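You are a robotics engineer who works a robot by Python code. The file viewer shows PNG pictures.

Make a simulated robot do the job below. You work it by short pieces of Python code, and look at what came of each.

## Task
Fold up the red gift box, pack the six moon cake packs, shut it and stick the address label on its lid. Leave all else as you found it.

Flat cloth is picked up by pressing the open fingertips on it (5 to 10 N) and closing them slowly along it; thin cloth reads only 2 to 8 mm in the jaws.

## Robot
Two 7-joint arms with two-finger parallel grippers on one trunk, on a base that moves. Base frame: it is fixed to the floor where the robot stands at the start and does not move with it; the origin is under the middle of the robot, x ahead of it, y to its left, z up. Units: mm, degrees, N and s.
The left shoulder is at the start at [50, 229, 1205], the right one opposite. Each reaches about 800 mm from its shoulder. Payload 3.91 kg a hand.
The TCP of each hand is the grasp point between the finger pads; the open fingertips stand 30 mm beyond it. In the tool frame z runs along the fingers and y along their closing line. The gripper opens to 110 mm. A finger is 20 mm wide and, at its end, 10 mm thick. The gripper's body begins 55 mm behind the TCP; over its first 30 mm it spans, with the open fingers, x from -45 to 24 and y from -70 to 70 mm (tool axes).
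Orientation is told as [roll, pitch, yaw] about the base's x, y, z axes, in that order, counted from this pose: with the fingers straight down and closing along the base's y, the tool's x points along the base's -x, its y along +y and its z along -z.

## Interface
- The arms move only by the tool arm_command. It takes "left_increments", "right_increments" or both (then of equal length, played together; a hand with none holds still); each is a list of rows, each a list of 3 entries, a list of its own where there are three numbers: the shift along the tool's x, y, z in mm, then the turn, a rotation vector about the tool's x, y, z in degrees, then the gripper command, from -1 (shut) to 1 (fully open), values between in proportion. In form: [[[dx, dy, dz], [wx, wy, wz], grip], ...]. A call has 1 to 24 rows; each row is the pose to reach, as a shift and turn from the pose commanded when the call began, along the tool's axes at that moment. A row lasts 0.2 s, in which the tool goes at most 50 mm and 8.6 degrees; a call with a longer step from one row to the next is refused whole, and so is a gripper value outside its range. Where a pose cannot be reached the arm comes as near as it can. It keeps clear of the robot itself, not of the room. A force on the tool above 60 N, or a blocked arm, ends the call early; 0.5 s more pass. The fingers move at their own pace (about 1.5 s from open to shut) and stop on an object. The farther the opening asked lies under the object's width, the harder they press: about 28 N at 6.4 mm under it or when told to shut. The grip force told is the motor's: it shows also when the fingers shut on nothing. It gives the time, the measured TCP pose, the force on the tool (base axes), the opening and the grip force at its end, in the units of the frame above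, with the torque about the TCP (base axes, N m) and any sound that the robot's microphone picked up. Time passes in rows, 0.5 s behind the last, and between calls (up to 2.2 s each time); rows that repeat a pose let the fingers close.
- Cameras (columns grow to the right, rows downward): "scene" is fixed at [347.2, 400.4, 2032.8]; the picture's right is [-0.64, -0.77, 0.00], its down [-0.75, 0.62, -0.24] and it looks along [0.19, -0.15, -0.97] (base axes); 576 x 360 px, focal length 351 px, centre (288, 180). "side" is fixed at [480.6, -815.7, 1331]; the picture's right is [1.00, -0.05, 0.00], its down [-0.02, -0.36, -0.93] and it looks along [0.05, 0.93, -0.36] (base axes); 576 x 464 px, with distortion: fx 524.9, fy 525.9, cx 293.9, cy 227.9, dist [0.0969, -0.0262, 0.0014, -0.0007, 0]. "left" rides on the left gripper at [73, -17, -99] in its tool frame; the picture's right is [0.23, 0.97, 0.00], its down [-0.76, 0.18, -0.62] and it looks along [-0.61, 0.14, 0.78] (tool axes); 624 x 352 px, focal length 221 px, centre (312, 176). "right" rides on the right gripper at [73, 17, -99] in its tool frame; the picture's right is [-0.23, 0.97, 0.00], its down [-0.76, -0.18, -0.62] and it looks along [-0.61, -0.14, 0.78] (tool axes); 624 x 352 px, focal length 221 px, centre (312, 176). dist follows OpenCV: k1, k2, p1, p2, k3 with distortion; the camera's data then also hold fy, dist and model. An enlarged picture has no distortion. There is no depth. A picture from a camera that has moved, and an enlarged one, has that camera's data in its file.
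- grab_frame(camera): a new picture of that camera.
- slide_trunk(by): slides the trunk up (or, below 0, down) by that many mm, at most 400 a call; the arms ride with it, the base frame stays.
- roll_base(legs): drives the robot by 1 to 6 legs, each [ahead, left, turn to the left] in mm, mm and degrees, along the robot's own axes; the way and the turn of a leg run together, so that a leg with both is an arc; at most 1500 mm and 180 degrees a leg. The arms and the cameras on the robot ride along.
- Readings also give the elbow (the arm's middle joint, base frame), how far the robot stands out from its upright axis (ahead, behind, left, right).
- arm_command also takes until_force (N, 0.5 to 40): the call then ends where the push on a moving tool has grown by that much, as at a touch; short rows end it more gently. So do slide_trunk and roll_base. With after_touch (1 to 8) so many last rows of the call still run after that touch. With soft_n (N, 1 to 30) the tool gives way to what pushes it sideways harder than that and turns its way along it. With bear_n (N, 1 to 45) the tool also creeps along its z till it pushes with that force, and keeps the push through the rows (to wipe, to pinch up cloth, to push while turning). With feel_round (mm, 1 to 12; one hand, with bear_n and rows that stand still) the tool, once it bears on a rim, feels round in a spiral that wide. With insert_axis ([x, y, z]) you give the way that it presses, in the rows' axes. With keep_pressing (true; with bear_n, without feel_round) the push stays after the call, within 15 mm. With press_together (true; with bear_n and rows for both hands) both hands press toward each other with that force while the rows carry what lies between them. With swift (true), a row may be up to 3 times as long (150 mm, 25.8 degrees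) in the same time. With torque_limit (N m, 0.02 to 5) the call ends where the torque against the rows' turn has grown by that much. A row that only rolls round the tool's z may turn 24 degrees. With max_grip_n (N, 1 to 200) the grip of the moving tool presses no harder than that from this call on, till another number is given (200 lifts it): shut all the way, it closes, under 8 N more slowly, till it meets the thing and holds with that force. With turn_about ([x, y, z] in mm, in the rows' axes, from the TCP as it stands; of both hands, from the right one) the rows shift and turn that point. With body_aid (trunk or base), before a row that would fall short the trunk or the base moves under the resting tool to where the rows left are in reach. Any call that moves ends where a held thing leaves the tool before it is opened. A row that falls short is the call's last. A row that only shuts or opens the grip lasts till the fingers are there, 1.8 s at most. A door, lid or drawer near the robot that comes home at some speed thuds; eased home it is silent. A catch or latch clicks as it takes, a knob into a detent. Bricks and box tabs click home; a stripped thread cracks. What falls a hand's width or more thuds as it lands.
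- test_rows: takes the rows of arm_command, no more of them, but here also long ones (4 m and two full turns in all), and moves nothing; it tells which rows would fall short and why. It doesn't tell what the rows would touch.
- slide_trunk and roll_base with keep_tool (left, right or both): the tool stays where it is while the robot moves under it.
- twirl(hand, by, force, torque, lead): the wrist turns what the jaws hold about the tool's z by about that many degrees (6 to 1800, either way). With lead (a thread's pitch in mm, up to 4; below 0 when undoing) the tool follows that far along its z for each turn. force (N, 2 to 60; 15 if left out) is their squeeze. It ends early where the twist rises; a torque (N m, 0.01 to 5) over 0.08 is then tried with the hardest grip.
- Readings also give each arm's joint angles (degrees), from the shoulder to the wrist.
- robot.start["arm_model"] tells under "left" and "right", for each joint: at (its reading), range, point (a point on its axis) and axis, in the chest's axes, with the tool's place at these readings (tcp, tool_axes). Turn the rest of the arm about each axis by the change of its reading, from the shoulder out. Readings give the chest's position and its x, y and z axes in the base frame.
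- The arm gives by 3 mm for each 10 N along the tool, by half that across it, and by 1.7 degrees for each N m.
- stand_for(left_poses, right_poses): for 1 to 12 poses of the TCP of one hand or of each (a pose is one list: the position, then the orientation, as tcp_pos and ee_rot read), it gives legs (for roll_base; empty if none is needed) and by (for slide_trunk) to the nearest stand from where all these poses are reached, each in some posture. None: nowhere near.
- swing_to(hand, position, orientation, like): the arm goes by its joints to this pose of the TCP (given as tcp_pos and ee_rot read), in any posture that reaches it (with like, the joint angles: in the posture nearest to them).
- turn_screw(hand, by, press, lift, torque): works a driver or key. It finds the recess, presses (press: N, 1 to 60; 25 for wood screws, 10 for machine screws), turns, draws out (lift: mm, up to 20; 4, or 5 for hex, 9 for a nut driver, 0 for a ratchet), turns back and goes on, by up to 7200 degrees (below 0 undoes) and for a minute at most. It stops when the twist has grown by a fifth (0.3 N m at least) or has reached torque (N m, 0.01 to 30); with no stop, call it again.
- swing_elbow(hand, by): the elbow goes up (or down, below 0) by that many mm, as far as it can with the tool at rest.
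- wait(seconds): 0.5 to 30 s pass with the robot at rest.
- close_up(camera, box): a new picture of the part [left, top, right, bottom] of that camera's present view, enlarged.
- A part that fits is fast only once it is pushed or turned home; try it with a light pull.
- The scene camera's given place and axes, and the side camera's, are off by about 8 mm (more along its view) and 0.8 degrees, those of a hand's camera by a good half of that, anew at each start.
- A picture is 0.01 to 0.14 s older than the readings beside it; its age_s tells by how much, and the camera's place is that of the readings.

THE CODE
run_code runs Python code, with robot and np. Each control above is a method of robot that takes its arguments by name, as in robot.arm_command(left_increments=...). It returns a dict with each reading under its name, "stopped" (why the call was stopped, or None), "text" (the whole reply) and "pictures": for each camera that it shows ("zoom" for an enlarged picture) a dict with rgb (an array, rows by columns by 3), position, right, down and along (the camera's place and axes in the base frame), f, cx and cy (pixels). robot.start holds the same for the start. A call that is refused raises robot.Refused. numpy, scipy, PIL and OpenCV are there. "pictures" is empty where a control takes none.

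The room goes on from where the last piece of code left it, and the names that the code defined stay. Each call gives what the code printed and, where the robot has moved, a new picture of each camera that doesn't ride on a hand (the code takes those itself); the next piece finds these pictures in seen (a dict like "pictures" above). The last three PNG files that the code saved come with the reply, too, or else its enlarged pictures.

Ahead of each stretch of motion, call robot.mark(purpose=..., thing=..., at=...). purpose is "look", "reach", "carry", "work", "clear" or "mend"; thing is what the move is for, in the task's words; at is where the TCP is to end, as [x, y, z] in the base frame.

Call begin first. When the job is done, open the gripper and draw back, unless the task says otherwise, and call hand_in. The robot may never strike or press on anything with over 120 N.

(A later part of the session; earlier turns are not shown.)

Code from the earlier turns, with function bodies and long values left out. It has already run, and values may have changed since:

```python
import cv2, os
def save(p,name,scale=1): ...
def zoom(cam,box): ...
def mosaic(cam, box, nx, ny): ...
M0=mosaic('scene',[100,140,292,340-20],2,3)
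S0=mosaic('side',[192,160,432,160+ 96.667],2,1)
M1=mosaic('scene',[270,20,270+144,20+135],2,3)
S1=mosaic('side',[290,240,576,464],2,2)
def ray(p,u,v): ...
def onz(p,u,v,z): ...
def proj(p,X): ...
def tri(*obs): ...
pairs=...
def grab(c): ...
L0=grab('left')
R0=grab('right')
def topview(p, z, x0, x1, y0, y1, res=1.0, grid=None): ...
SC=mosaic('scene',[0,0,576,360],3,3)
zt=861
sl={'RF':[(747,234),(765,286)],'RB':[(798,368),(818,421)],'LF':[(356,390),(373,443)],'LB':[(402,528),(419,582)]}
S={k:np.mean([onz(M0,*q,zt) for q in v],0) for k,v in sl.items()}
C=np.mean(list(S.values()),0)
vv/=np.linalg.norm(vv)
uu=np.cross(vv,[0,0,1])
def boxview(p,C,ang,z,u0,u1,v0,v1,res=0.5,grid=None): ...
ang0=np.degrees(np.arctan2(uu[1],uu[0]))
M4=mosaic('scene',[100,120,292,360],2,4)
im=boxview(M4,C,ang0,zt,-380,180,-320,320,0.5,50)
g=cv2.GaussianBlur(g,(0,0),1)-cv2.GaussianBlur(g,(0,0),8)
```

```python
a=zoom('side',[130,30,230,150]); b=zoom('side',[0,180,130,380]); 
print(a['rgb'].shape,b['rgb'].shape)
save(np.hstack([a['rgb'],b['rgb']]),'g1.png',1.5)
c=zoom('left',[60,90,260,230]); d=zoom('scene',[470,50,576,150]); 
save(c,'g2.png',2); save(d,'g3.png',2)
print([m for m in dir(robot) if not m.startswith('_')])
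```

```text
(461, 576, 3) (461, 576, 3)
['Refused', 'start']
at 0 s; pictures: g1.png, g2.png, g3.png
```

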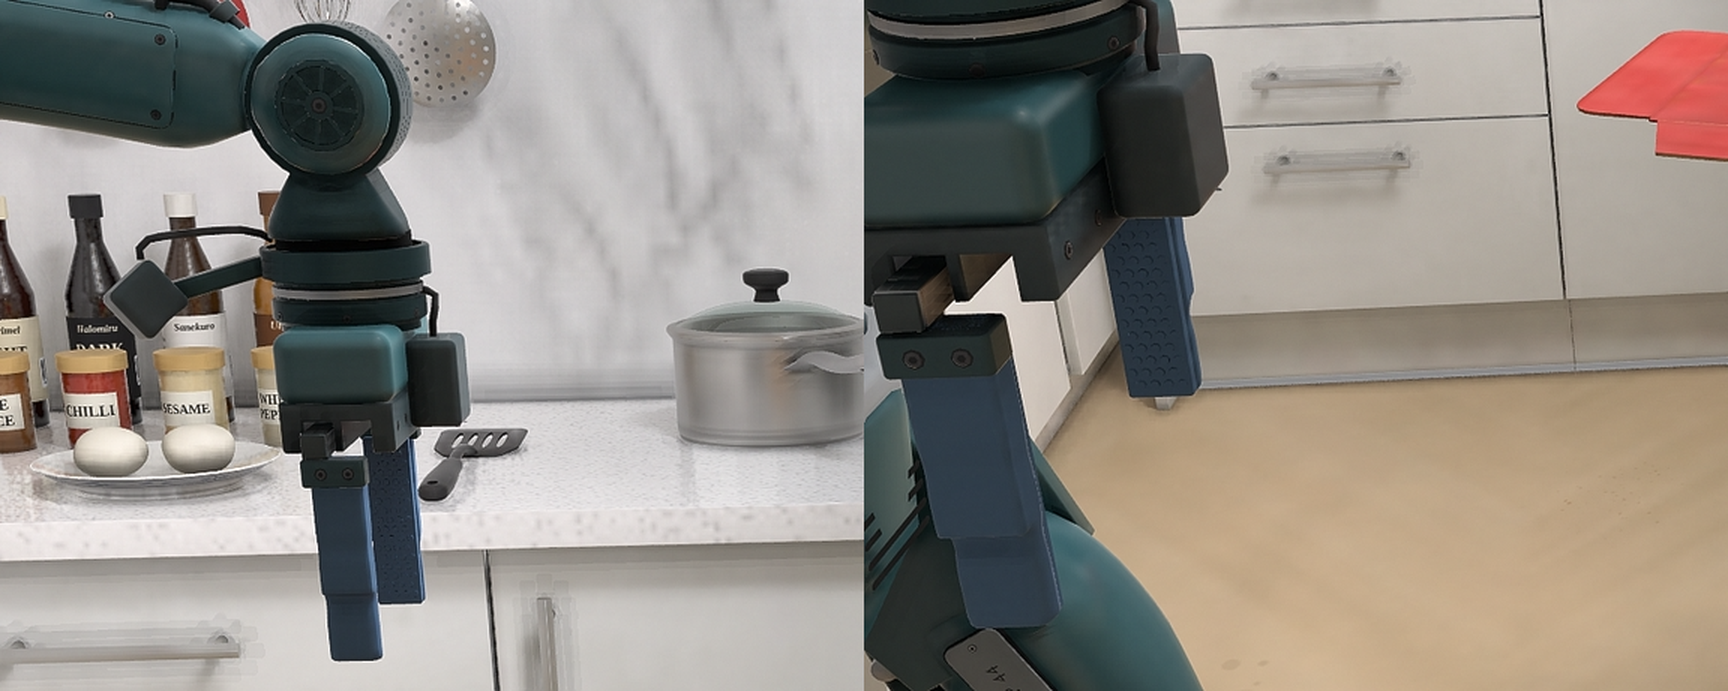

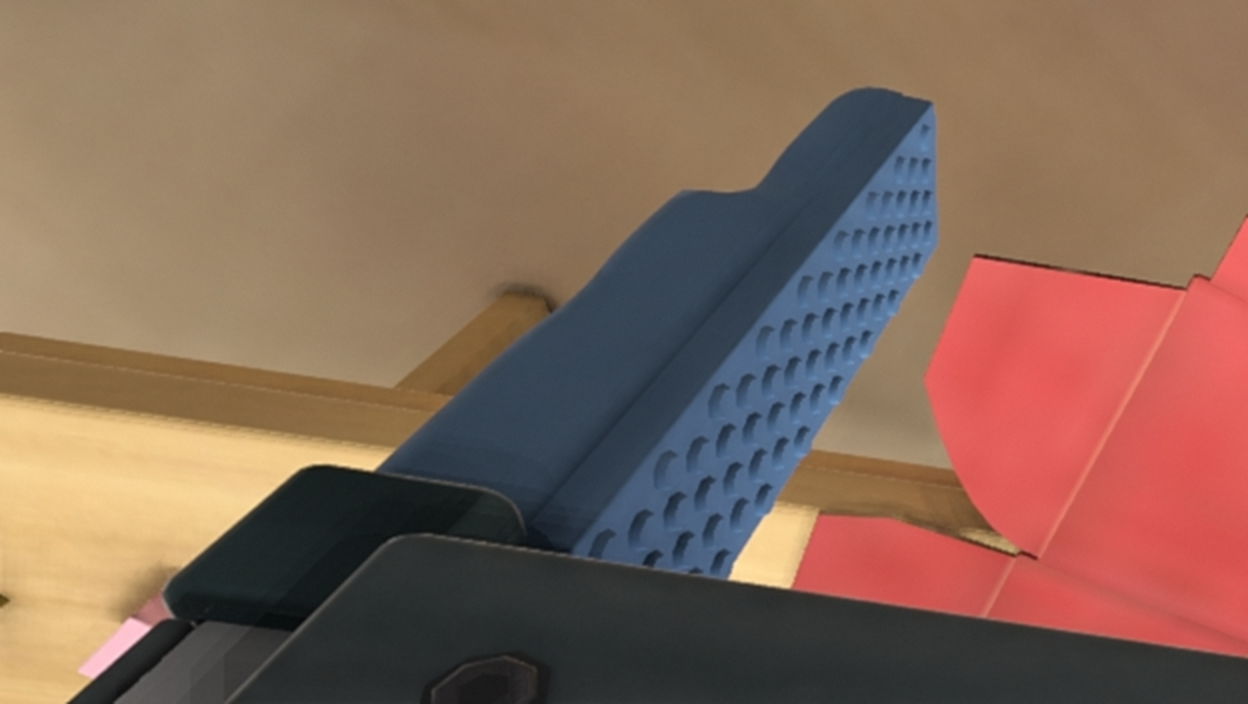

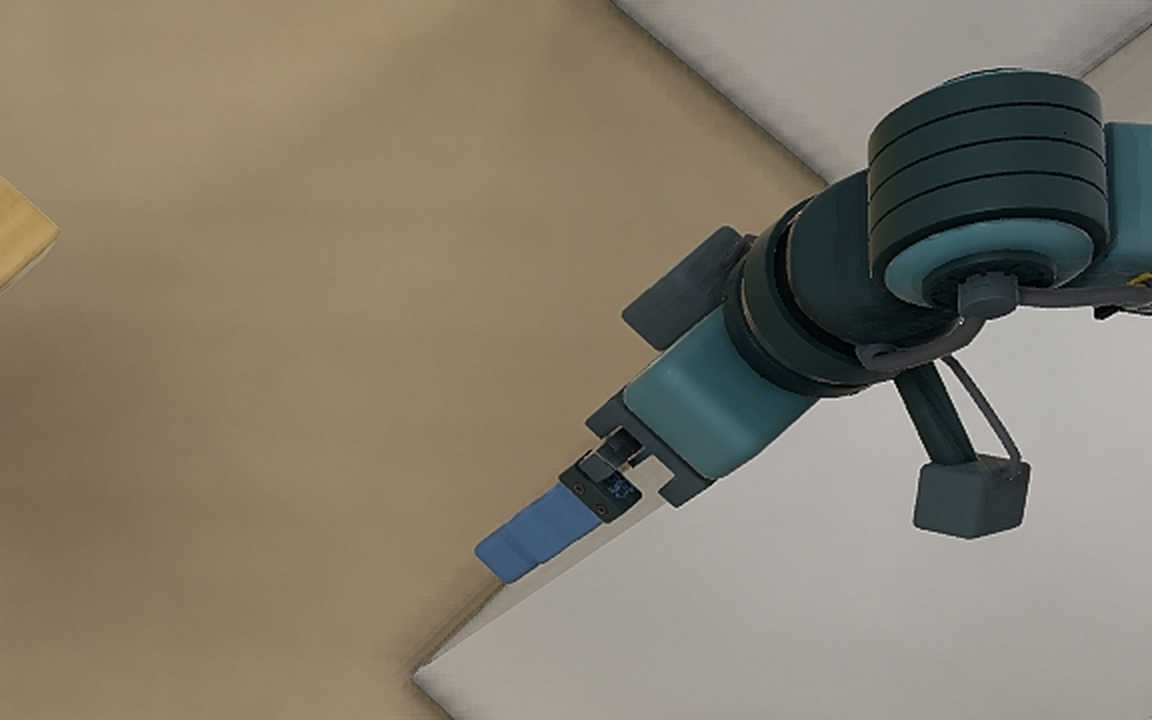

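```python
from scipy.spatial.transform import Rotation as Ro, Slerp
from scipy.optimize import least_squares
R00=np.diag([-1.,1,-1])
def Rof(e): return Ro.from_euler('xyz',e,degrees=True).as_matrix()@R00
def eof(R): return Ro.from_matrix(R@R00).as_euler('xyz',degrees=True)
ST=dict(robot.start)
def pose(h,s=None):
    s=s or ST
    return np.array(s[h+'_tcp_pos'],float),Rof(s[h+'_ee_rot'])
def boxedges(x,y,z):
    P=[np.array([a,b,c],float) for a in x for b in y for c in z]
    return [(P[i],P[j]) for i in range(8) for j in range(i+1,8) if bin(i^j).count('1')==1]
def hand_edges(p,R,gap,body=True):
    E=[]
    for s in(1,-1):
        E+=boxedges((-10,10),(s*gap/2,s*(gap/2+10)),(2,30))
    if body: E+=boxedges((-45,24),(-70,70),(-85,-55))
    return [(p+R@a,p+R@b) for a,b in E]
def draw(p,E,scale=2,col=(255,255,0),im=None):
    if im is None: im=cv2.resize(p['rgb'],None,fx=scale,fy=scale,interpolation=cv2.INTER_CUBIC)
    for a,b in E:
        if (np.array(a)-p['position'])@p['along']<5 or (np.array(b)-p['position'])@p['along']<5: continue
        q=proj(p,[a,b])*scale-.5
        if np.abs(q).max()>1e4: continue
        cv2.line(im,tuple((q[0]*16).astype(int)),tuple((q[1]*16).astype(int)),col,1,cv2.LINE_AA,4)
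    return im
def zoomat(cam,X,w,base=None):
    b=base or (robot.start['pictures'][cam] if cam in('scene','side') else grab(cam))
    u,v=proj(b,X)[0]; H,W=b['rgb'].shape[:2]; h=w*H/W
    u=np.clip(u,w/2,W-w/2); v=np.clip(v,h/2,H-h/2)
    return zoom(cam,[float(u-w/2),float(v-h/2),float(u+w/2),float(v+h/2)])
CAL={}
ims=[]
for cam in('side','scene'):
    row=[]
    for h in('left','right'):
        p,R=pose(h)
        z=zoomat(cam,p+R@[0,0,15],{'side':(80 if h=='left' else 170),'scene':80}[cam]); CAL[cam,h]=z
        row.append(draw(z,hand_edges(p,R,110,False),1.3))
    ims.append(np.hstack(row))
save(np.vstack(ims),'cal.png')
row=[]
for h in('left','right'):
    p,R=pose(h); z=zoom(h,[170,70,450,228]); CAL[h]=z
    row.append(draw(z,hand_edges(p,R,110,False),2))
save(np.vstack(row),'cal2.png')
def ony(p,u,v,y):
    o,d=ray(p,u,v); return o+d*(y-o[1])/d[1]
sc=robot.start['pictures']['scene']; sd=robot.start['pictures']['side']
print('chest',ony(sc,447,245,0),ony(sc,455,222,-100),'knee',ony(sd,139,432,-100),ony(sd,100,385,-100),ony(sd,55,330,-100))
bz=zoom('scene',[330,150,576,360]); save(bz,'body.png',2)
```

```text
chest [ 97.6  -0.  985.3] [ 114.6 -100.   912. ] knee [ 263.4 -100.   695.1] [ 212.2 -100.   790.9] [ 159.2 -100.   893.8]
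at 0 s; pictures: cal.png, cal2.png, body.png
```

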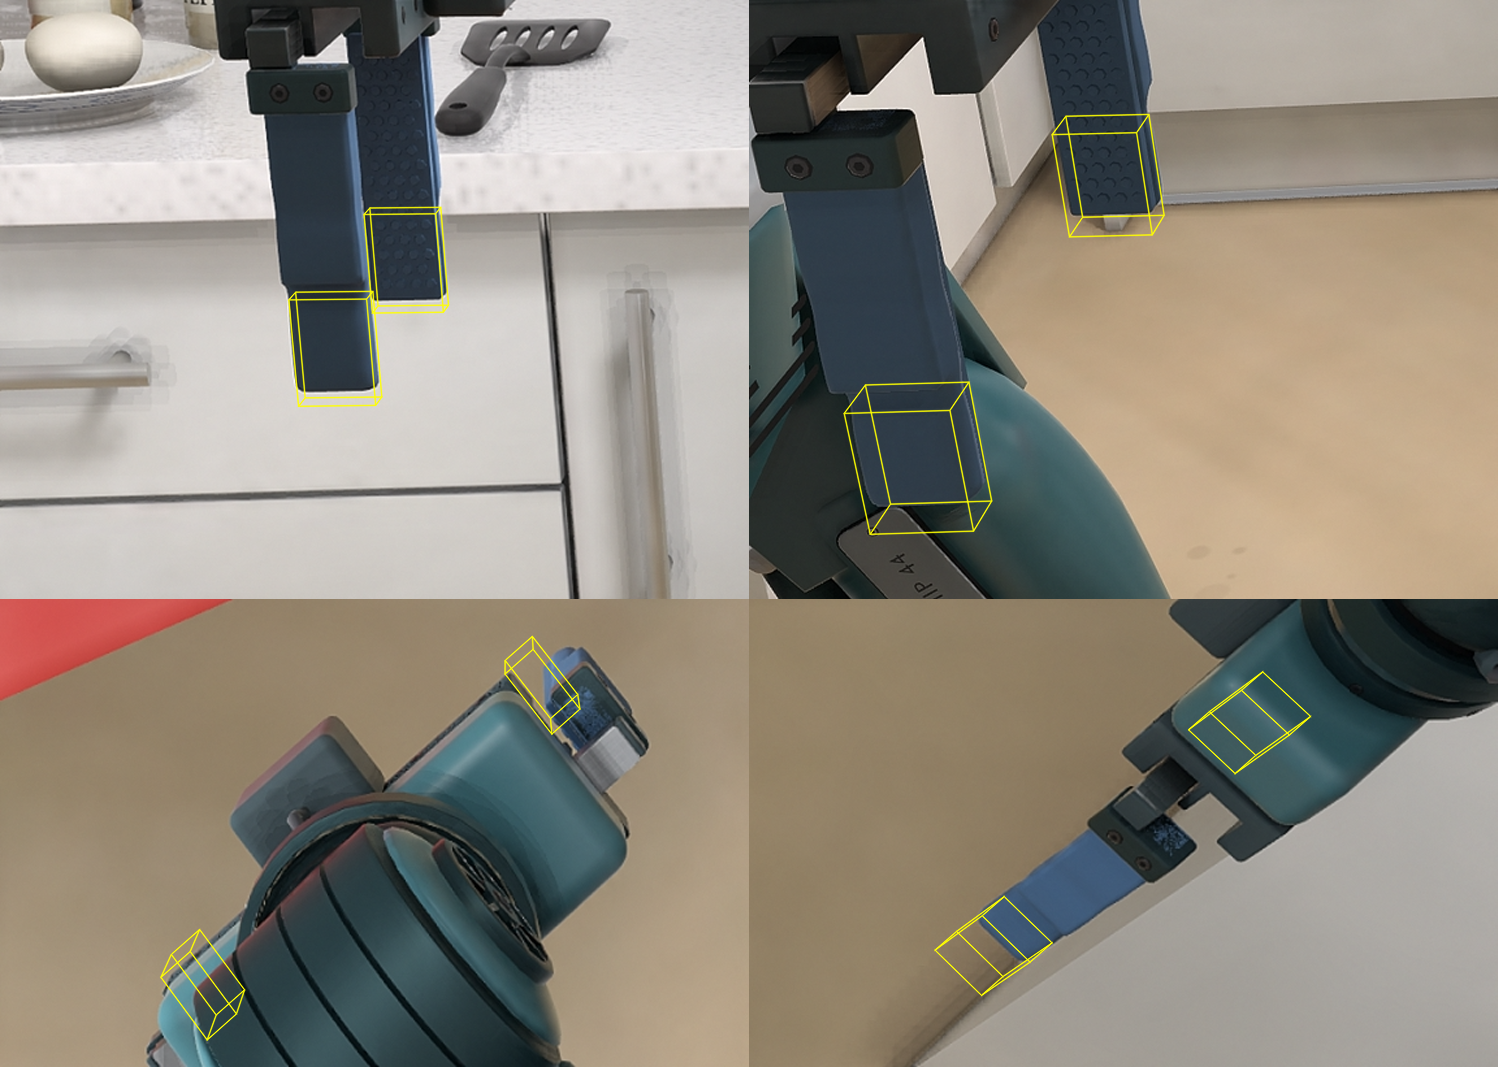

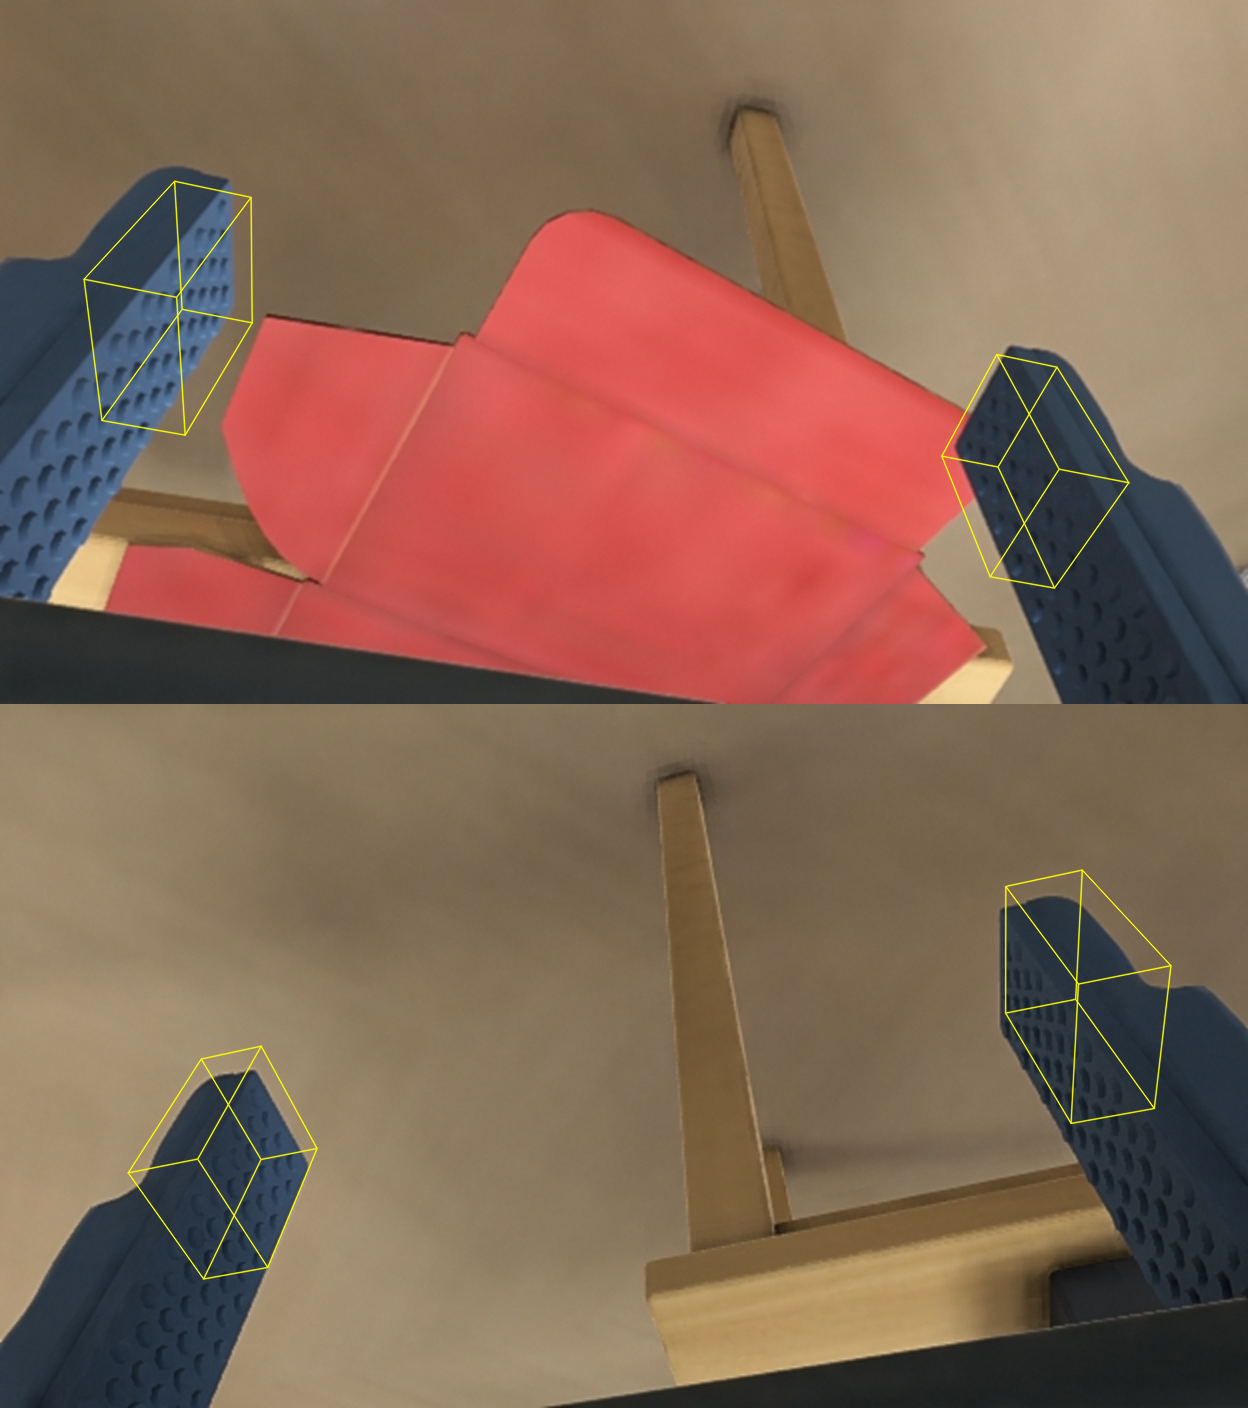

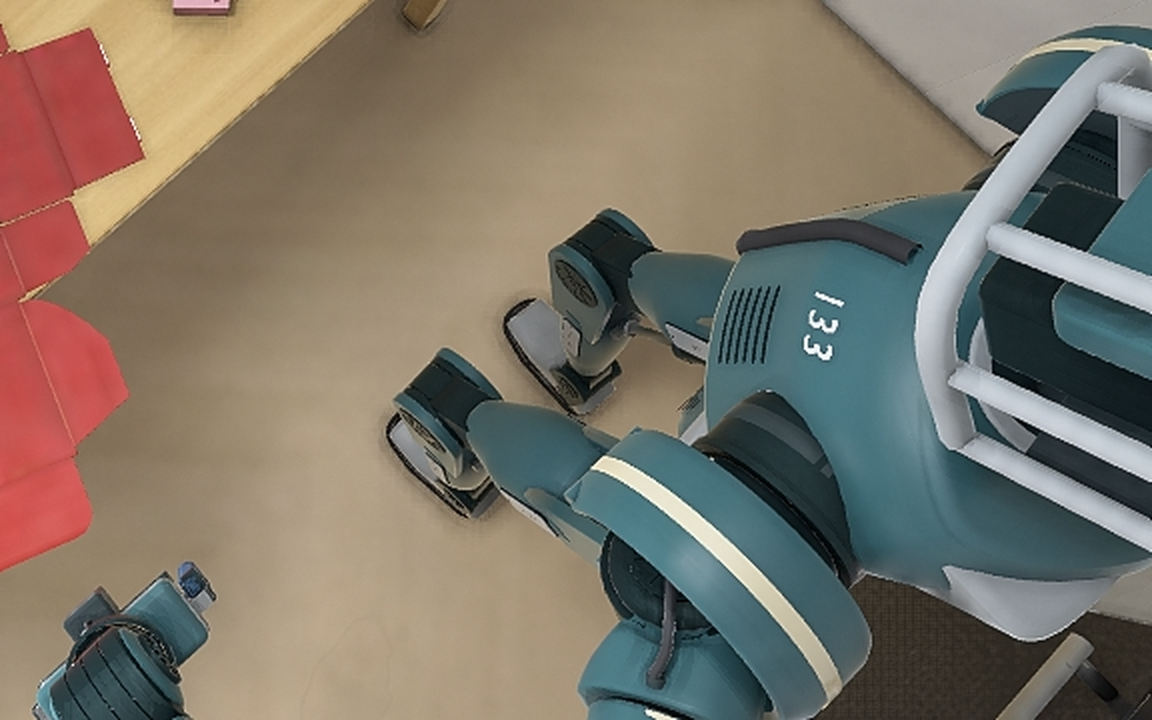

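```python
CAMS=['scene','side','left','right']
COR={c:np.zeros(6) for c in CAMS}
def fix(p,cam,cor=None):
    c=(cor or COR)[cam]
    A=np.stack([p['right'],p['down'],p['along']],1).astype(float)
    U,_,Vt=np.linalg.svd(A);A=U@Vt
    B=A@Ro.from_rotvec(np.radians(c[3:])).as_matrix()
    q=dict(p);q['position']=np.array(p['position'])+A@c[:3];q['right'],q['down'],q['along']=B.T
    return q
def meta(p): return {k:v for k,v in p.items() if k!='rgb'}
KN=[] # (cam,pic,X,u,v,sigma_mm)
TP={} # name -> list of (cam,pic,u,v)
ZP={} # name -> (z group)
def tp(name,cam,p,u,v): TP.setdefault(name,[]).append((cam,meta(p),u,v))
def kn(cam,p,X,u,v,s=1.0): KN.append((cam,meta(p),np.array(X),u,v,s))
for k,(a,b) in pairs.items(): tp('b_'+k,'scene',M0,*a); tp('b_'+k,'side',S0,*b)
for k,(a,b) in {'lab1':((688,429),(554,361)),'lab2':((563,535),(490,253)),'lab3':((877,604),(228,377)),'lab4':((750,714),(192,267)),'stand':((339,324),(953,447)),'lotus':((768,148),(1054,816)),'lotus2':((872,200),(903,868))}.items():
    tp(k,'scene',M1,*a); tp(k,'side',S1,*b)
zl=CAL['left']
tp('b_lidR','left',zl,460/2,334/2); tp('b_lidL','left',zl,923/2,553/2); tp('b_dustR','left',zl,266/2,318/2)
tp('b_dustL','left',zl,985/2,650/2); tp('b_dustL','scene',M0,441,1020); tp('b_dustL','side',S0,366,115)
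tp('b_dustR2','left',zl,222/2,426/2); tp('b_dustR2','scene',M0,1031,656); tp('b_dustR2','side',S0,274,313)
pl,Rl=pose('left');pr,Rr=pose('right')
for t,(u,v) in {(10,-55,30):(228,179),(-10,-55,30):(233,300),(10,55,30):(1012,346),(-10,55,30):(955,445)}.items(): kn('left',zl,pl+Rl@t,u/2,v/2,.5)
for t,(u,v) in {(10,-55,30):(254,1071),(-10,-55,30):(309,1165),(10,55,30):(1001,909),(-10,55,30):(1001,1030)}.items(): kn('right',CAL['right'],pr+Rr@t,u/2,(v-704)/2,.5)
kn('side',CAL['side','left'],pl+Rl@[0,55,30],408/1.3,299/1.3)
kn('side',CAL['side','right'],pr+Rr@[0,55,30],(1112-749)/1.3,215/1.3)
kn('scene',CAL['scene','right'],pr+Rr@[0,-58,30],(999-749)/1.3,(940-599)/1.3,1.5)
kn('scene',CAL['scene','left'],pl+Rl@[-10,-55,30],552/1.3,(655-599)/1.3,1.5)
def resid_ray(p,u,v,X):
    o,d=ray(p,u,v); w=X-o; e=w-d*(w@d)
    return np.array([e@p['right'],e@p['down']])
ZK={}  # name-> known z
def BA(verbose=True):
    names=[n for n in TP if len(TP[n])>1]
    X0=[tri(*[(fix(p,c),u,v) for c,p,u,v in TP[n]])[0] for n in names]
    def f(x,det=False):
        cor={c:x[6*i:6*i+6] for i,c in enumerate(CAMS)}; P=x[25:].reshape(-1,3); r=[];D=[]
        for c in CAMS:
            s=np.array([5,5,9,.5,.5,.5])*(1 if c in('scene','side') else .6); r+=list(cor[c]/s)
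        for c,p,X,u,v,s in KN:
            e=resid_ray(fix(p,c,cor),u,v,X); r+=list(e/s); D.append(('kn',c,e))
        for n,X in zip(names,P):
            for c,p,u,v in TP[n]:
                e=resid_ray(fix(p,c,cor),u,v,X); r+=list(e/0.8); D.append((n,c,e))
            if n.startswith('b_'): r.append((X[2]-x[24])/1.0)
            if n in ZK: r.append((X[2]-ZK[n])/.5)
        if 'b' in ZK: r.append((x[24]-ZK['b'])/.3)
        return D if det else np.array(r)
    x0=np.concatenate([COR[c] for c in CAMS]+[[861]]+X0)
    s=least_squares(f,x0,loss='soft_l1')
    for i,c in enumerate(CAMS): COR[c]=s.x[6*i:6*i+6]
    if verbose:
        for c in CAMS: print(c,np.round(COR[c],2).tolist())
        print('zb',s.x[24])
        for d in f(s.x,True):
            if np.linalg.norm(d[2])>1.2: print(d)
    return dict(zip(names,s.x[25:].reshape(-1,3))),s.x[24]
PT,zb=BA()
for k,v in PT.items(): print(k,v)
scf=fix(sc,'scene');sdf=fix(sd,'side')
print('knee L',tri((fix(bz,'scene'),445/2,385/2),(sdf,112,432)))
print('leg L near',onz(fix(zl,'left'),755/2,110/2,0),'leg L far',onz(fix(L0,'left'),215/2,103/2,0),'leg R near',onz(fix(bz,'scene'),420/2,20/2,0))
```

```text
scene [-14.77, 3.43, -5.85, 0.32, 0.45, 0.6]
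side [8.4, 4.33, -11.71, -0.18, -0.29, 0.53]
left [-0.13, 0.95, 6.03, -0.09, 0.12, 0.0]
right [0.84, -2.95, 0.64, 0.02, 0.03, 0.06]
zb 850.9788801970386
('kn', 'scene', array([ 48.2, -60.2]))
('kn', 'scene', array([-2.1,  1.5]))
('b_R inner far', 'side', array([-1.2,  0.6]))
('b_lidL', 'scene', array([1.9, 0.2]))
('b_lidL', 'left', array([0.4, 1.4]))
('b_dustL', 'side', array([ 1.2, -0.4]))
('b_dustR2', 'scene', array([-3. , -0.5]))
b_R inner far [690.5 221.2 851.5]
b_R inner near [548.1 266.8 851.2]
b_L inner far [860.7 758.2 850.6]
b_L inner near [720.  804.  850.2]
b_front R [816.2 348.9 851.5]
b_front L [889.7 581.4 851. ]
b_lidR [371.4 499.7 851.2]
b_lidL [438.8 715.  850.2]
b_dustR [380.6 428.5 850.7]
b_slot [725.2 381.9 852.1]
lab1 [ 704.1 -206.2  929.3]
lab2 [ 701.8 -129.4  928.5]
lab3 [ 589.3 -210.5  930.5]
lab4 [ 587.3 -133.2  929.2]
stand [ 877.4 -159.9  853.9]
lotus [ 806.4 -368.1  875.2]
lotus2 [ 753.8 -385.6  876.5]
b_dustL [488.8 768.9 851.1]
b_dustR2 [435.  411.7 850.7]
knee L (array([137.5, 121. , 490.9]), [5.1, 5.1])
leg L near [520.7 749.4   0. ] leg L far [ 576.2 -364.2    0. ] leg R near [ 563.5 -373.9    0. ]
at 0 s; pictures: none, as the robot has not moved
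```

```python
c,p,X,u,v,s=KN[-2]; KN[-2]=(c,p,pr+Rr@[0,63,29],u,v,s)
PT,zb=BA()
def boxpose(zb):
    P=fix(M0,'scene')
    S={k:np.mean([onz(P,*q,zb) for q in v],0) for k,v in sl.items()}
    C=np.mean(list(S.values()),0)
    vv=(S['LF']+S['LB']-S['RF']-S['RB'])/2; w=np.linalg.norm(vv); vv/=w
    return C,np.degrees(np.arctan2(-vv[0],vv[1])),w
print(boxpose(zb))
AM=robot.start['arm_model']
def fk(h,q,full=False):
    m=AM[h];R=np.eye(3);t=np.zeros(3);pts=[];axs=[]
    for i in range(7):
        a=np.array(m['axis'][i]);a=a/np.linalg.norm(a);p=np.array(m['point'][i])
        pts.append(R@p+t);axs.append(R@a)
        Ri=Ro.from_rotvec(a*np.radians(q[i]-m['at'][i])).as_matrix()
        t=R@(p-Ri@p)+t;R=R@Ri
    P=R@np.array(m['tcp'])+t;RR=R@np.array(m['tool_axes']).T
    return (P,RR,np.array(pts),np.array(axs)) if full else (P,RR)
def ik(h,P,R,q0,chest,head,w=0.02,iters=60):
    Rz=Ro.from_euler('z',head,degrees=True).as_matrix()
    Pc=Rz.T@(np.array(P)-chest);Rc=Rz.T@R
    rg=np.array(AM[h]['range']);q=np.clip(np.array(q0,float),rg[:,0]+1,rg[:,1]-1)
    for it in range(iters):
        p,r,pts,axs=fk(h,q,True)
        e=np.concatenate([(Pc-p)/200,Ro.from_matrix(Rc@r.T).as_rotvec()])
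        if np.linalg.norm(e)<1e-4:break
        J=np.concatenate([np.cross(axs,p-pts).T/200,axs.T])
        act=np.ones(7)
        for k in range(3):
            Ja=J*act
            dq=np.degrees(Ja.T@np.linalg.solve(Ja@Ja.T+w*w*np.eye(6),e))
            bad=((q<=rg[:,0]+1.01)&(dq<0))|((q>=rg[:,1]-1.01)&(dq>0))
            if not bad.any():break
            act[bad]=0
        dq*=min(1,15/(np.abs(dq).max()+1e-9))
        q=np.clip(q+dq,rg[:,0]+1,rg[:,1]-1)
    p,r,pts,axs=fk(h,q,True)
    return q,np.linalg.norm(Pc-p),np.degrees(np.linalg.norm(Ro.from_matrix(Rc@r.T).as_rotvec())),(Rz@pts.T).T+chest
for h in('left','right'):
    q=np.array(AM[h]['at']);
    for e in (2,20,60):
        q[3]=e;_,_,pts,_=fk(h,q,True);print(h,e,np.linalg.norm(pts[5]-pts[1]))
r=robot.test_rows(left_increments=[[[-100,0,0],[0,0,0],1]]);print(r)
```

```text
scene [-1.77, 6.74, 5.79, 0.27, -0.26, 0.67]
side [3.77, 6.49, -1.35, -0.04, -0.19, 0.53]
left [-0.76, 1.01, 6.36, -0.04, 0.35, 0.04]
right [0.84, -2.95, 0.64, 0.02, 0.03, 0.06]
zb 851.3824045817547
('kn', 'scene', array([-1.5, -0.9]))
('kn', 'scene', array([-3. ,  1.7]))
('b_lidL', 'scene', array([1.3, 0.2]))
('b_lidL', 'left', array([0.4, 1.5]))
('b_dustR2', 'scene', array([-2.3, -0.7]))
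(array([701.5, 515.3, 851.4]), np.float64(-17.676124846275012), np.float64(235.60642676481058))
left 2 610.6008734054693
left 20 607.6849263044159
left 60 548.3193127822167
right 2 610.6807314953553
right 20 607.7571074293555
right 60 548.3684860546693
{'stopped': None, 'text': 'every row is in reach', 'every row is in reach': '', 'pictures': {}}
at 0 s; pictures: scene, side
```

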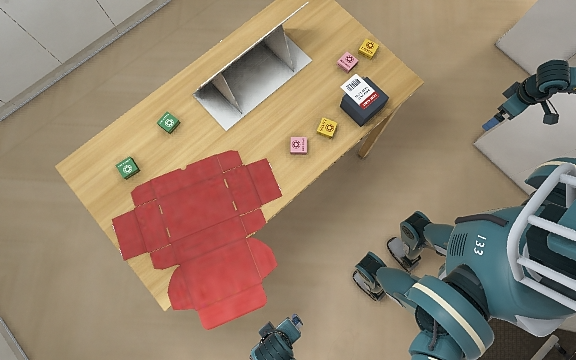

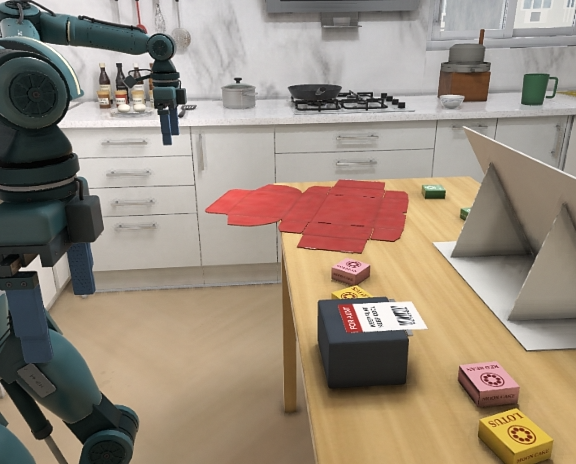

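```python
BX={'C':np.array([701.5,515.3]),'a':-17.68,'zt':849.0}
def RBm(): return Ro.from_euler('z',BX['a'],degrees=True).as_matrix()
def B(u,v=None,z=None):
    x=np.array(u,float) if v is None else np.array([u,v,z],float)
    return x@RBm().T+np.array([*BX['C'],BX['zt']])
def Bi(X): return (np.array(X,float)-np.array([*BX['C'],BX['zt']]))@RBm()
def unit(x): x=np.array(x,float); return x/np.linalg.norm(x)
def frame(z,x):
    z=unit(z);x=np.array(x,float);x=unit(x-z*(x@z));return np.stack([x,np.cross(z,x),z],1)
def OB(z,x): return RBm()@frame(z,x)
def rot(ax,deg): return Ro.from_rotvec(unit(ax)*np.radians(deg)).as_matrix()
def G(gap): return float(np.clip(gap/55-1,-1,1))
CMD={h:[*pose(h),1.0] for h in('left','right')}
LOG=[]
def upd(r,show=True):
    for k,v in r.items():
        if k!='pictures': ST[k]=v
    LOG.append({k:v for k,v in r.items() if k!='pictures'})
    if show: status(r)
def status(r=None):
    r=r or ST
    print('t',r.get('time_s'),'stopped:',r.get('stopped'))
    for h in('left','right'):
        p,R=pose(h)
        print(' ',h,'tcpB',Bi(p),'err',p-CMD[h][0],'dR%.1f'%np.degrees(Ro.from_matrix(R@CMD[h][1].T).magnitude()),'F_B',np.array(ST[h+'_force'])@RBm(),'T',np.round(np.array(ST[h+'_ft_torque'])@RBm(),2).tolist(),'gap',ST[h+'_finger_gap'],ST[h+'_finger_force'],'q',np.round(ST[h+'_joint angles']).astype(int).tolist())
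    known=set(robot.start.keys())
    for l in r['text'].split('\n'):
        if l.split(':')[0] not in known: print('  >',l)
def sync(h):
    p,R=pose(h); CMD[h][0]=p; CMD[h][1]=R
def leg_to(x,y,hd):
    x0,y0,h0=ST['robot x, y, heading']; t=hd-h0
    d=Ro.from_euler('z',-(h0+t/2),degrees=True).apply([x-x0,y-y0,0])/np.sinc(t/360)
    return [float(d[0]),float(d[1]),float(t)]
tgt=B(-600,0,0); print(tgt)
leg=leg_to(tgt[0],tgt[1],BX['a']); print(leg)
robot.mark(purpose='reach',thing='red gift box',at=[523,1133,1076])
r=robot.roll_base(legs=[leg]); upd(r,False); sync('left');sync('right'); print(r['text'])
```

```text
[129.8 697.5 849. ]
[23.49214559467963, 710.3522373648962, -17.78]
time_s: 6.7
left_tcp_pos: [529.4, 1134.4, 1075.1]
left_ee_rot: [-0.1, 0.1, -18.1]
left_force: [-1.1, -0.6, 0.1]
left_ft_torque: [0.02, 0.0, 0.01]
left_finger_gap: 109.7
left_finger_force: 0.1
left_joint angles: [48.7, 121.4, -55.3, 114.1, 107.8, -80.1, -2.5]
left_elbow: [240.4, 1193.3, 1312.4]
right_tcp_pos: [294.7, 277.9, 1080.9]
right_ee_rot: [-0.1, 0.0, -18.1]
right_force: [0.9, -0.1, 0.6]
right_ft_torque: [-0.04, 0.01, -0.01]
right_finger_gap: 110.2
right_finger_force: 0.1
right_joint angles: [30.1, 99.1, -18.6, 134.6, -76.1, 92.8, -138.8]
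right_elbow: [9.4, 179.9, 1252.6]
trunk travel left (down, up): [-425.0, 78.0]
robot x, y, heading: [132.3, 702.8, -17.8]
stands out: [331.0, 295.0, 604.0, 604.0]
chest position: [135.6, 702.9, 1205.0]
chest axes: [[0.9508, -0.3099, 0.0001], [0.3099, 0.9508, 0.0005], [-0.0003, -0.0004, 1.0]]
at 7 s; pictures: scene, side
```

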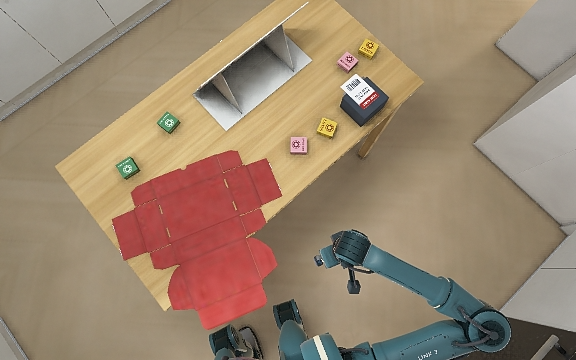

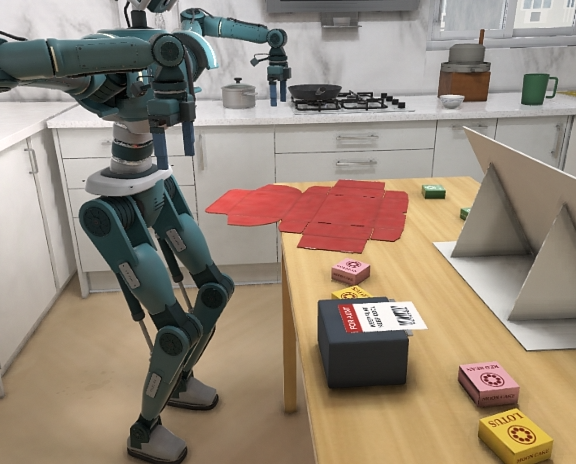

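```python
def onplaneB(p,u,v,axis,val):
    o,d=ray(p,u,v); o=Bi(o); d=d@RBm(); return o+d*(val-o[axis])/d[axis]
z=fix(zoom('side',[60,90,300,350]),'side')
rb=Bi([*ST['chest position']]); print('chest',rb)
E=[]
for v in(-110,0,110):
    for du in(0,100):
        E.append((B(rb[0]+du,rb[1]+v,-400),B(rb[0]+du,rb[1]+v,400)))
    E.append((B(rb[0]-50,rb[1]+v,0),B(rb[0]+220,rb[1]+v,0)))
save(draw(z,E,2),'body.png')
for n,(u,v,vv) in {'Lthigh':(186,205,110),'Lthigh2':(205,250,110),'Lknee':(235,295,110),'Rthigh':(150,228,-110),'pelvis':(150,187,0),'pelvisL':(170,175,80),'Rknee':(200,340,-110)}.items():
    print(n,onplaneB(fix(sd,'side'),u,v,1,vv+rb[1])-[rb[0],0,0])
print('table leg',Bi([521,749,0]), 'lid', Bi(PT['b_lidR']),Bi(PT['b_lidL']))
```

```text
chest [-596.1    6.9  356. ]
Lthigh [ 55.4 116.9 -66.1]
Lthigh2 [ 108.8  116.9 -217.4]
Lknee [ 204.9  116.9 -371.5]
Rthigh [  51.2 -103.1  -61.1]
pelvis [ 1.1  6.9 22.5]
pelvisL [26.5 86.9 38.9]
Rknee [ 175.  -103.1 -409. ]
table leg [-242.9  167.8 -849. ] lid [-310.8 -114.2    2.7] [-312.1  110.8    1.9]
at 7 s; pictures: body.png
```

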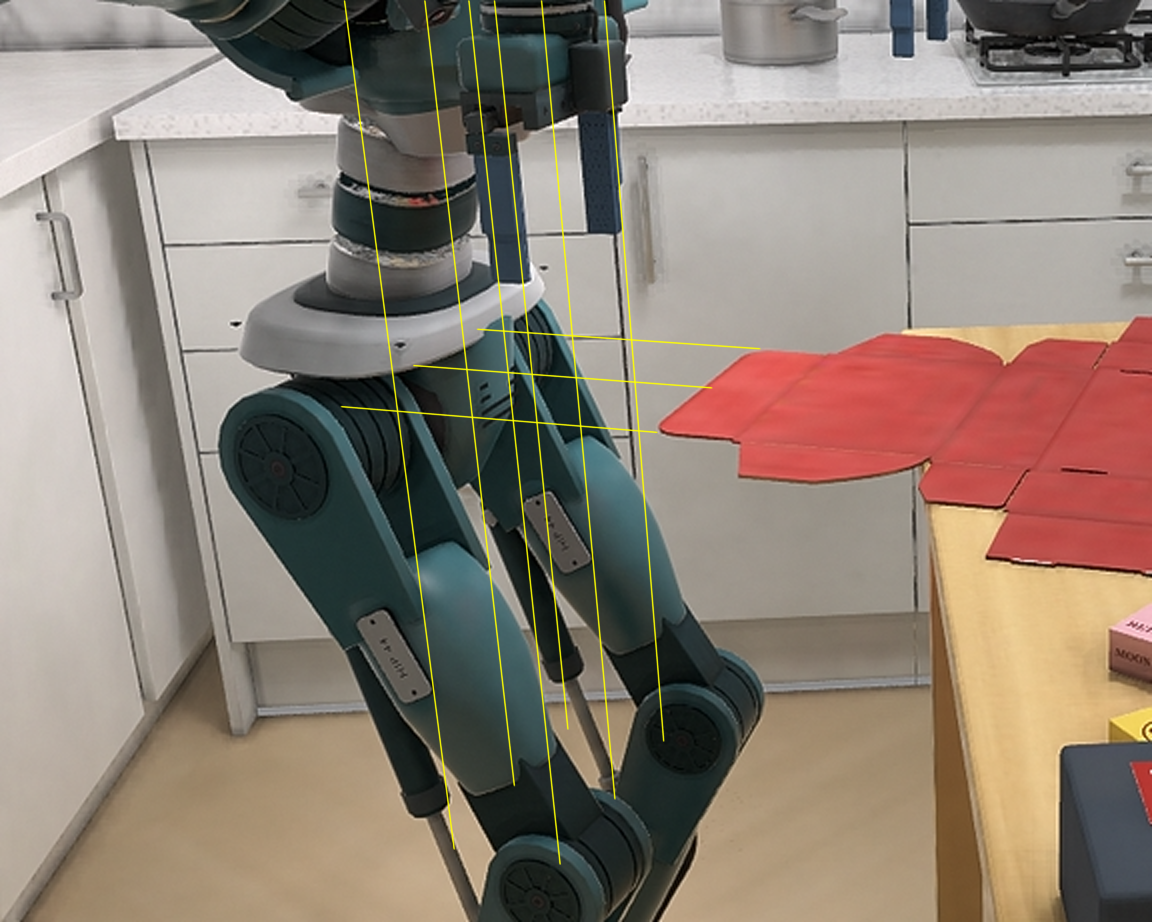

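```python
from scipy.interpolate import PchipInterpolator
def dense(start,wps,n=40):
    """smooth curve through waypoints (p,R,g)"""
    W=[start]+list(wps)
    P=np.array([w[0] for w in W]);Rs=Ro.from_matrix(np.array([w[1] for w in W]));g=np.array([w[2] for w in W])
    d=np.maximum(np.linalg.norm(np.diff(P,axis=0),axis=1),1e-3)+0.5*np.degrees((Rs[1:]*Rs[:-1].inv()).magnitude())
    s=np.concatenate([[0],np.cumsum(np.sqrt(d))])
    t=np.concatenate([np.linspace(s[i],s[i+1],n,endpoint=False) for i in range(len(W)-1)]+[[s[-1]]])
    return PchipInterpolator(s,P)(t),Slerp(s,Rs)(t),np.interp(t,s,g)
def path(h,wps,step=40,deg=7.5,n=None,start=None,ease=True):
    P,Rs,g=dense(start or CMD[h],wps)
    c=np.maximum(np.linalg.norm(np.diff(P,axis=0),axis=1)/step,np.degrees((Rs[1:]*Rs[:-1].inv()).magnitude())/deg)+1e-6
    s=np.concatenate([[0],np.cumsum(c)])
    N=n or int(np.ceil(s[-1]+(0.6 if ease else 0)-1e-3)); N=max(N,1)
    w=np.ones(N)
    if ease and N>2: w[-1]=0.45
    t=np.cumsum(w)/w.sum()*s[-1]; t[-1]=s[-1]
    Pi=np.stack([np.interp(t,s,P[:,k]) for k in range(3)],1);Ri=Slerp(s,Rs)(np.minimum(t,s[-1])).as_matrix();gi=np.interp(t,s,g)
    return [[Pi[i],Ri[i],float(gi[i])] for i in range(N)]
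def rel(h,rows):
    p0,R0,_=CMD[h]
    return [[[round(float(x),2) for x in R0.T@(p-p0)],[round(float(x),3) for x in np.degrees(Ro.from_matrix(R0.T@R).as_rotvec())],round(float(np.clip(g,-1,1)),4)] for p,R,g in rows]
def args(left,right):
    n=max(len(left or []),len(right or []));a={}
    for h,rows in(('left',left),('right',right)):
        if rows: a[h+'_increments']=rel(h,list(rows)+[rows[-1]]*(n-len(rows)))
    return a
def test(left=None,right=None):
    n=max(len(left or []),len(right or []))
    if n>24:
        idx=np.unique(np.round(np.linspace(0,n-1,24)).astype(int))
        left=left and [left[min(i,len(left)-1)] for i in idx]; right=right and [right[min(i,len(right)-1)] for i in idx]
    t=robot.test_rows(**args(left,right))['text']; print('test(%d):'%n,t); return t.startswith('every row')
def run(left=None,right=None,show=True,**kw):
    n=max(len(left or []),len(right or []))
    if n>24:
        m=int(np.ceil(n/np.ceil(n/24)))
        r=run(left and left[:m],right and right[:m],show=False,**kw)
        if r['stopped']: status(r); return r
        return run(left[m:] if left else None,right[m:] if right else None,show=show,**kw)
    r=robot.arm_command(**args(left,right),**kw)
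    for h,rows in(('left',left),('right',right)):
        if rows: CMD[h]=[np.array(rows[-1][0]),np.array(rows[-1][1]),rows[-1][2]]
    upd(r,False)
    if r['stopped'] or any(k in kw for k in('bear_n','soft_n')):
        if show: status(r)
        for h,rows in(('left',left),('right',right)):
            if rows: sync(h)
    elif show: status(r)
    return r
def mark(purpose,thing,at): robot.mark(purpose=purpose,thing=thing,at=[round(float(x),1) for x in at])
def chest(): 
    ax=np.array(ST['chest axes']); return np.array(ST['chest position']),np.degrees(np.arctan2(ax[1][0],ax[0][0]))
def simq(h,rows,every=3,q=None):
    q=np.array(ST[h+'_joint angles']) if q is None else q;c,hd=chest()
    for i,(p,R,g) in enumerate(rows):
        q,e,er,pts=ik(h,p,R,q,c,hd)
        if i%every==0 or i==len(rows)-1 or e>2: print(i,'tcp',Bi(p),'q',np.round(q).astype(int).tolist(),'e %.1f %.1f'%(e,er),'elb',np.round(Bi(pts[3])),'wr',np.round(Bi(pts[5])))
    return q
tgt=B(-482,-30,0); leg=leg_to(tgt[0],tgt[1],ST['robot x, y, heading'][2]); print(leg)
mark('reach','red gift box',pose('left')[0]+RBm()@[leg[0],leg[1],0])
r=robot.roll_base(legs=[leg]); upd(r,False); sync('left');sync('right'); status(r); print(Bi(ST['chest position']),ST['robot x, y, heading'])
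```

```text
[117.33380898045137, -35.53192545814035, 0.0]
t 12.4 stopped: None
  left tcpB [-235.5  501.6  225.8] err [0. 0. 0.] dR0.0 F_B [-0.5  0.2 -0.5] T [0.03, -0.0, 0.03] gap 109.7 0.0 q [49, 121, -55, 114, 108, -80, -2]
  right tcpB [-200.4 -385.4  232.6] err [0. 0. 0.] dR0.0 F_B [0.3 0.2 0.1] T [-0.01, 0.02, -0.01] gap 110.2 0.1 q [30, 99, -19, 135, -76, 93, -139]
[-481.6  -30.5  356. ] [235.4, 628.8, -18.0]
at 12 s; pictures: scene, side
```

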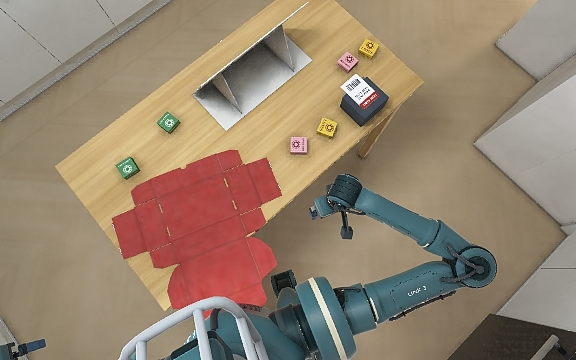

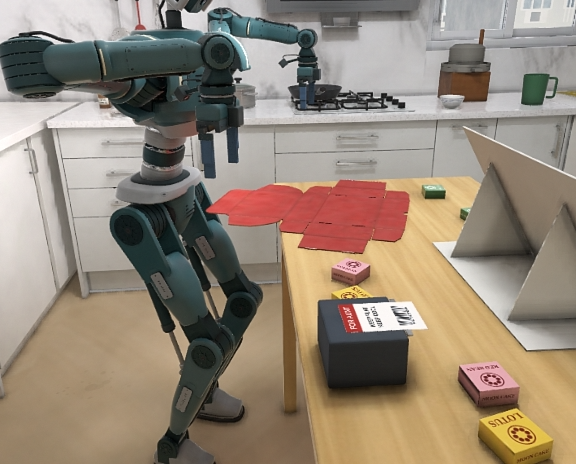

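```python
def at(pt,R,tool=(0,0,30)):
    "TCP so that tool point lies at box point pt"
    return B(pt)-R@np.array(tool,float)
def tip(h,tool=(0,0,30)):
    p,R=pose(h); return Bi(p+R@np.array(tool,float))
s_=lambda d:np.sin(np.radians(d)); c_=lambda d:np.cos(np.radians(d))
RLh=OB([0,-s_(12),-c_(12)],[-1,0,0])
RRf=OB([-s_(3.5),0,-c_(3.5)],[0,1,0])
EO=(0,55,30)
Rm=Slerp([0,1],Ro.from_matrix([CMD['right'][1],RRf]))(0.75).as_matrix()
rowsR=path('right',[[at([150,-125,90],Rm,EO),Rm,1],[at([168,-90,22],RRf,EO),RRf,1]],step=42)
rowsL=path('left',[[at([-15,120,90],RLh),RLh,-1],[at([0,85,22],RLh),RLh,-1]],step=42,n=len(rowsR))
print(len(rowsR)); simq('right',rowsR); simq('left',rowsL); test(rowsL,rowsR)
test(None,rowsR+[[at([165,-90,0],RRf,EO),RRf,1]])
```

```text
15
0 tcp [-168.1 -363.7  226.4] q [102, 146, -76, 142, -79, 114, -143] e 15.6 2.9 elb [-393. -482.  309.] wr [-146. -351.  420.]
3 tcp [ -72.4 -298.   204.7] q [100, 126, -86, 136, -85, 103, -113] e 0.0 0.0 elb [-285. -496.  329.] wr [ -70. -296.  395.]
6 tcp [  19.6 -229.6  175.9] q [97, 102, -94, 121, -89, 95, -87] e 0.0 0.0 elb [-163. -462.  349.] wr [  24. -227.  366.]
9 tcp [  87.5 -166.2  138.9] q [94, 84, -99, 105, -89, 87, -64] e 0.0 0.0 elb [ -84. -404.  356.] wr [  95. -164.  329.]
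12 tcp [ 113.8 -112.1   87.4] q [88, 71, -102, 94, -89, 78, -42] e 0.0 0.0 elb [ -43. -351.  348.] wr [ 124. -111.  277.]
14 tcp [114.9 -90.   55.3] q [85, 66, -103, 90, -89, 74, -30] e 0.0 0.0 elb [ -31. -329.  338.] wr [126. -90. 245.]
0 tcp [-216.6  470.2  222. ] q [75, 42, -57, 89, 78, -112, 6] e 0.0 0.0 elb [-496.  480.  303.] wr [-216.  472.  412.]
3 tcp [-159.9  376.3  207.8] q [74, 29, -59, 89, 78, -111, 19] e 0.0 0.0 elb [-432.  453.  290.] wr [-160.  386.  398.]
6 tcp [-103.8  283.1  188. ] q [74, 14, -63, 82, 75, -108, 27] e 0.0 0.0 elb [-369.  404.  281.] wr [-104.  300.  377.]
9 tcp [-49.8 191.3 158.5] q [73, -2, -66, 69, 72, -102, 29] e 0.0 0.0 elb [-317.  337.  275.] wr [-50. 219. 347.]
12 tcp [ -7.9 109.8  99.8] q [70, -17, -69, 49, 69, -91, 25] e 0.0 0.0 elb [-287.  258.  264.] wr [ -8. 149. 286.]
14 tcp [ 0.  91.2 51.3] q [68, -22, -75, 38, 71, -84, 22] e 0.0 0.0 elb [-283.  229.  258.] wr [  0. 131. 237.]
test(15): every row is in reach
test(16): every row is in reach
at 12 s; pictures: scene, side
```

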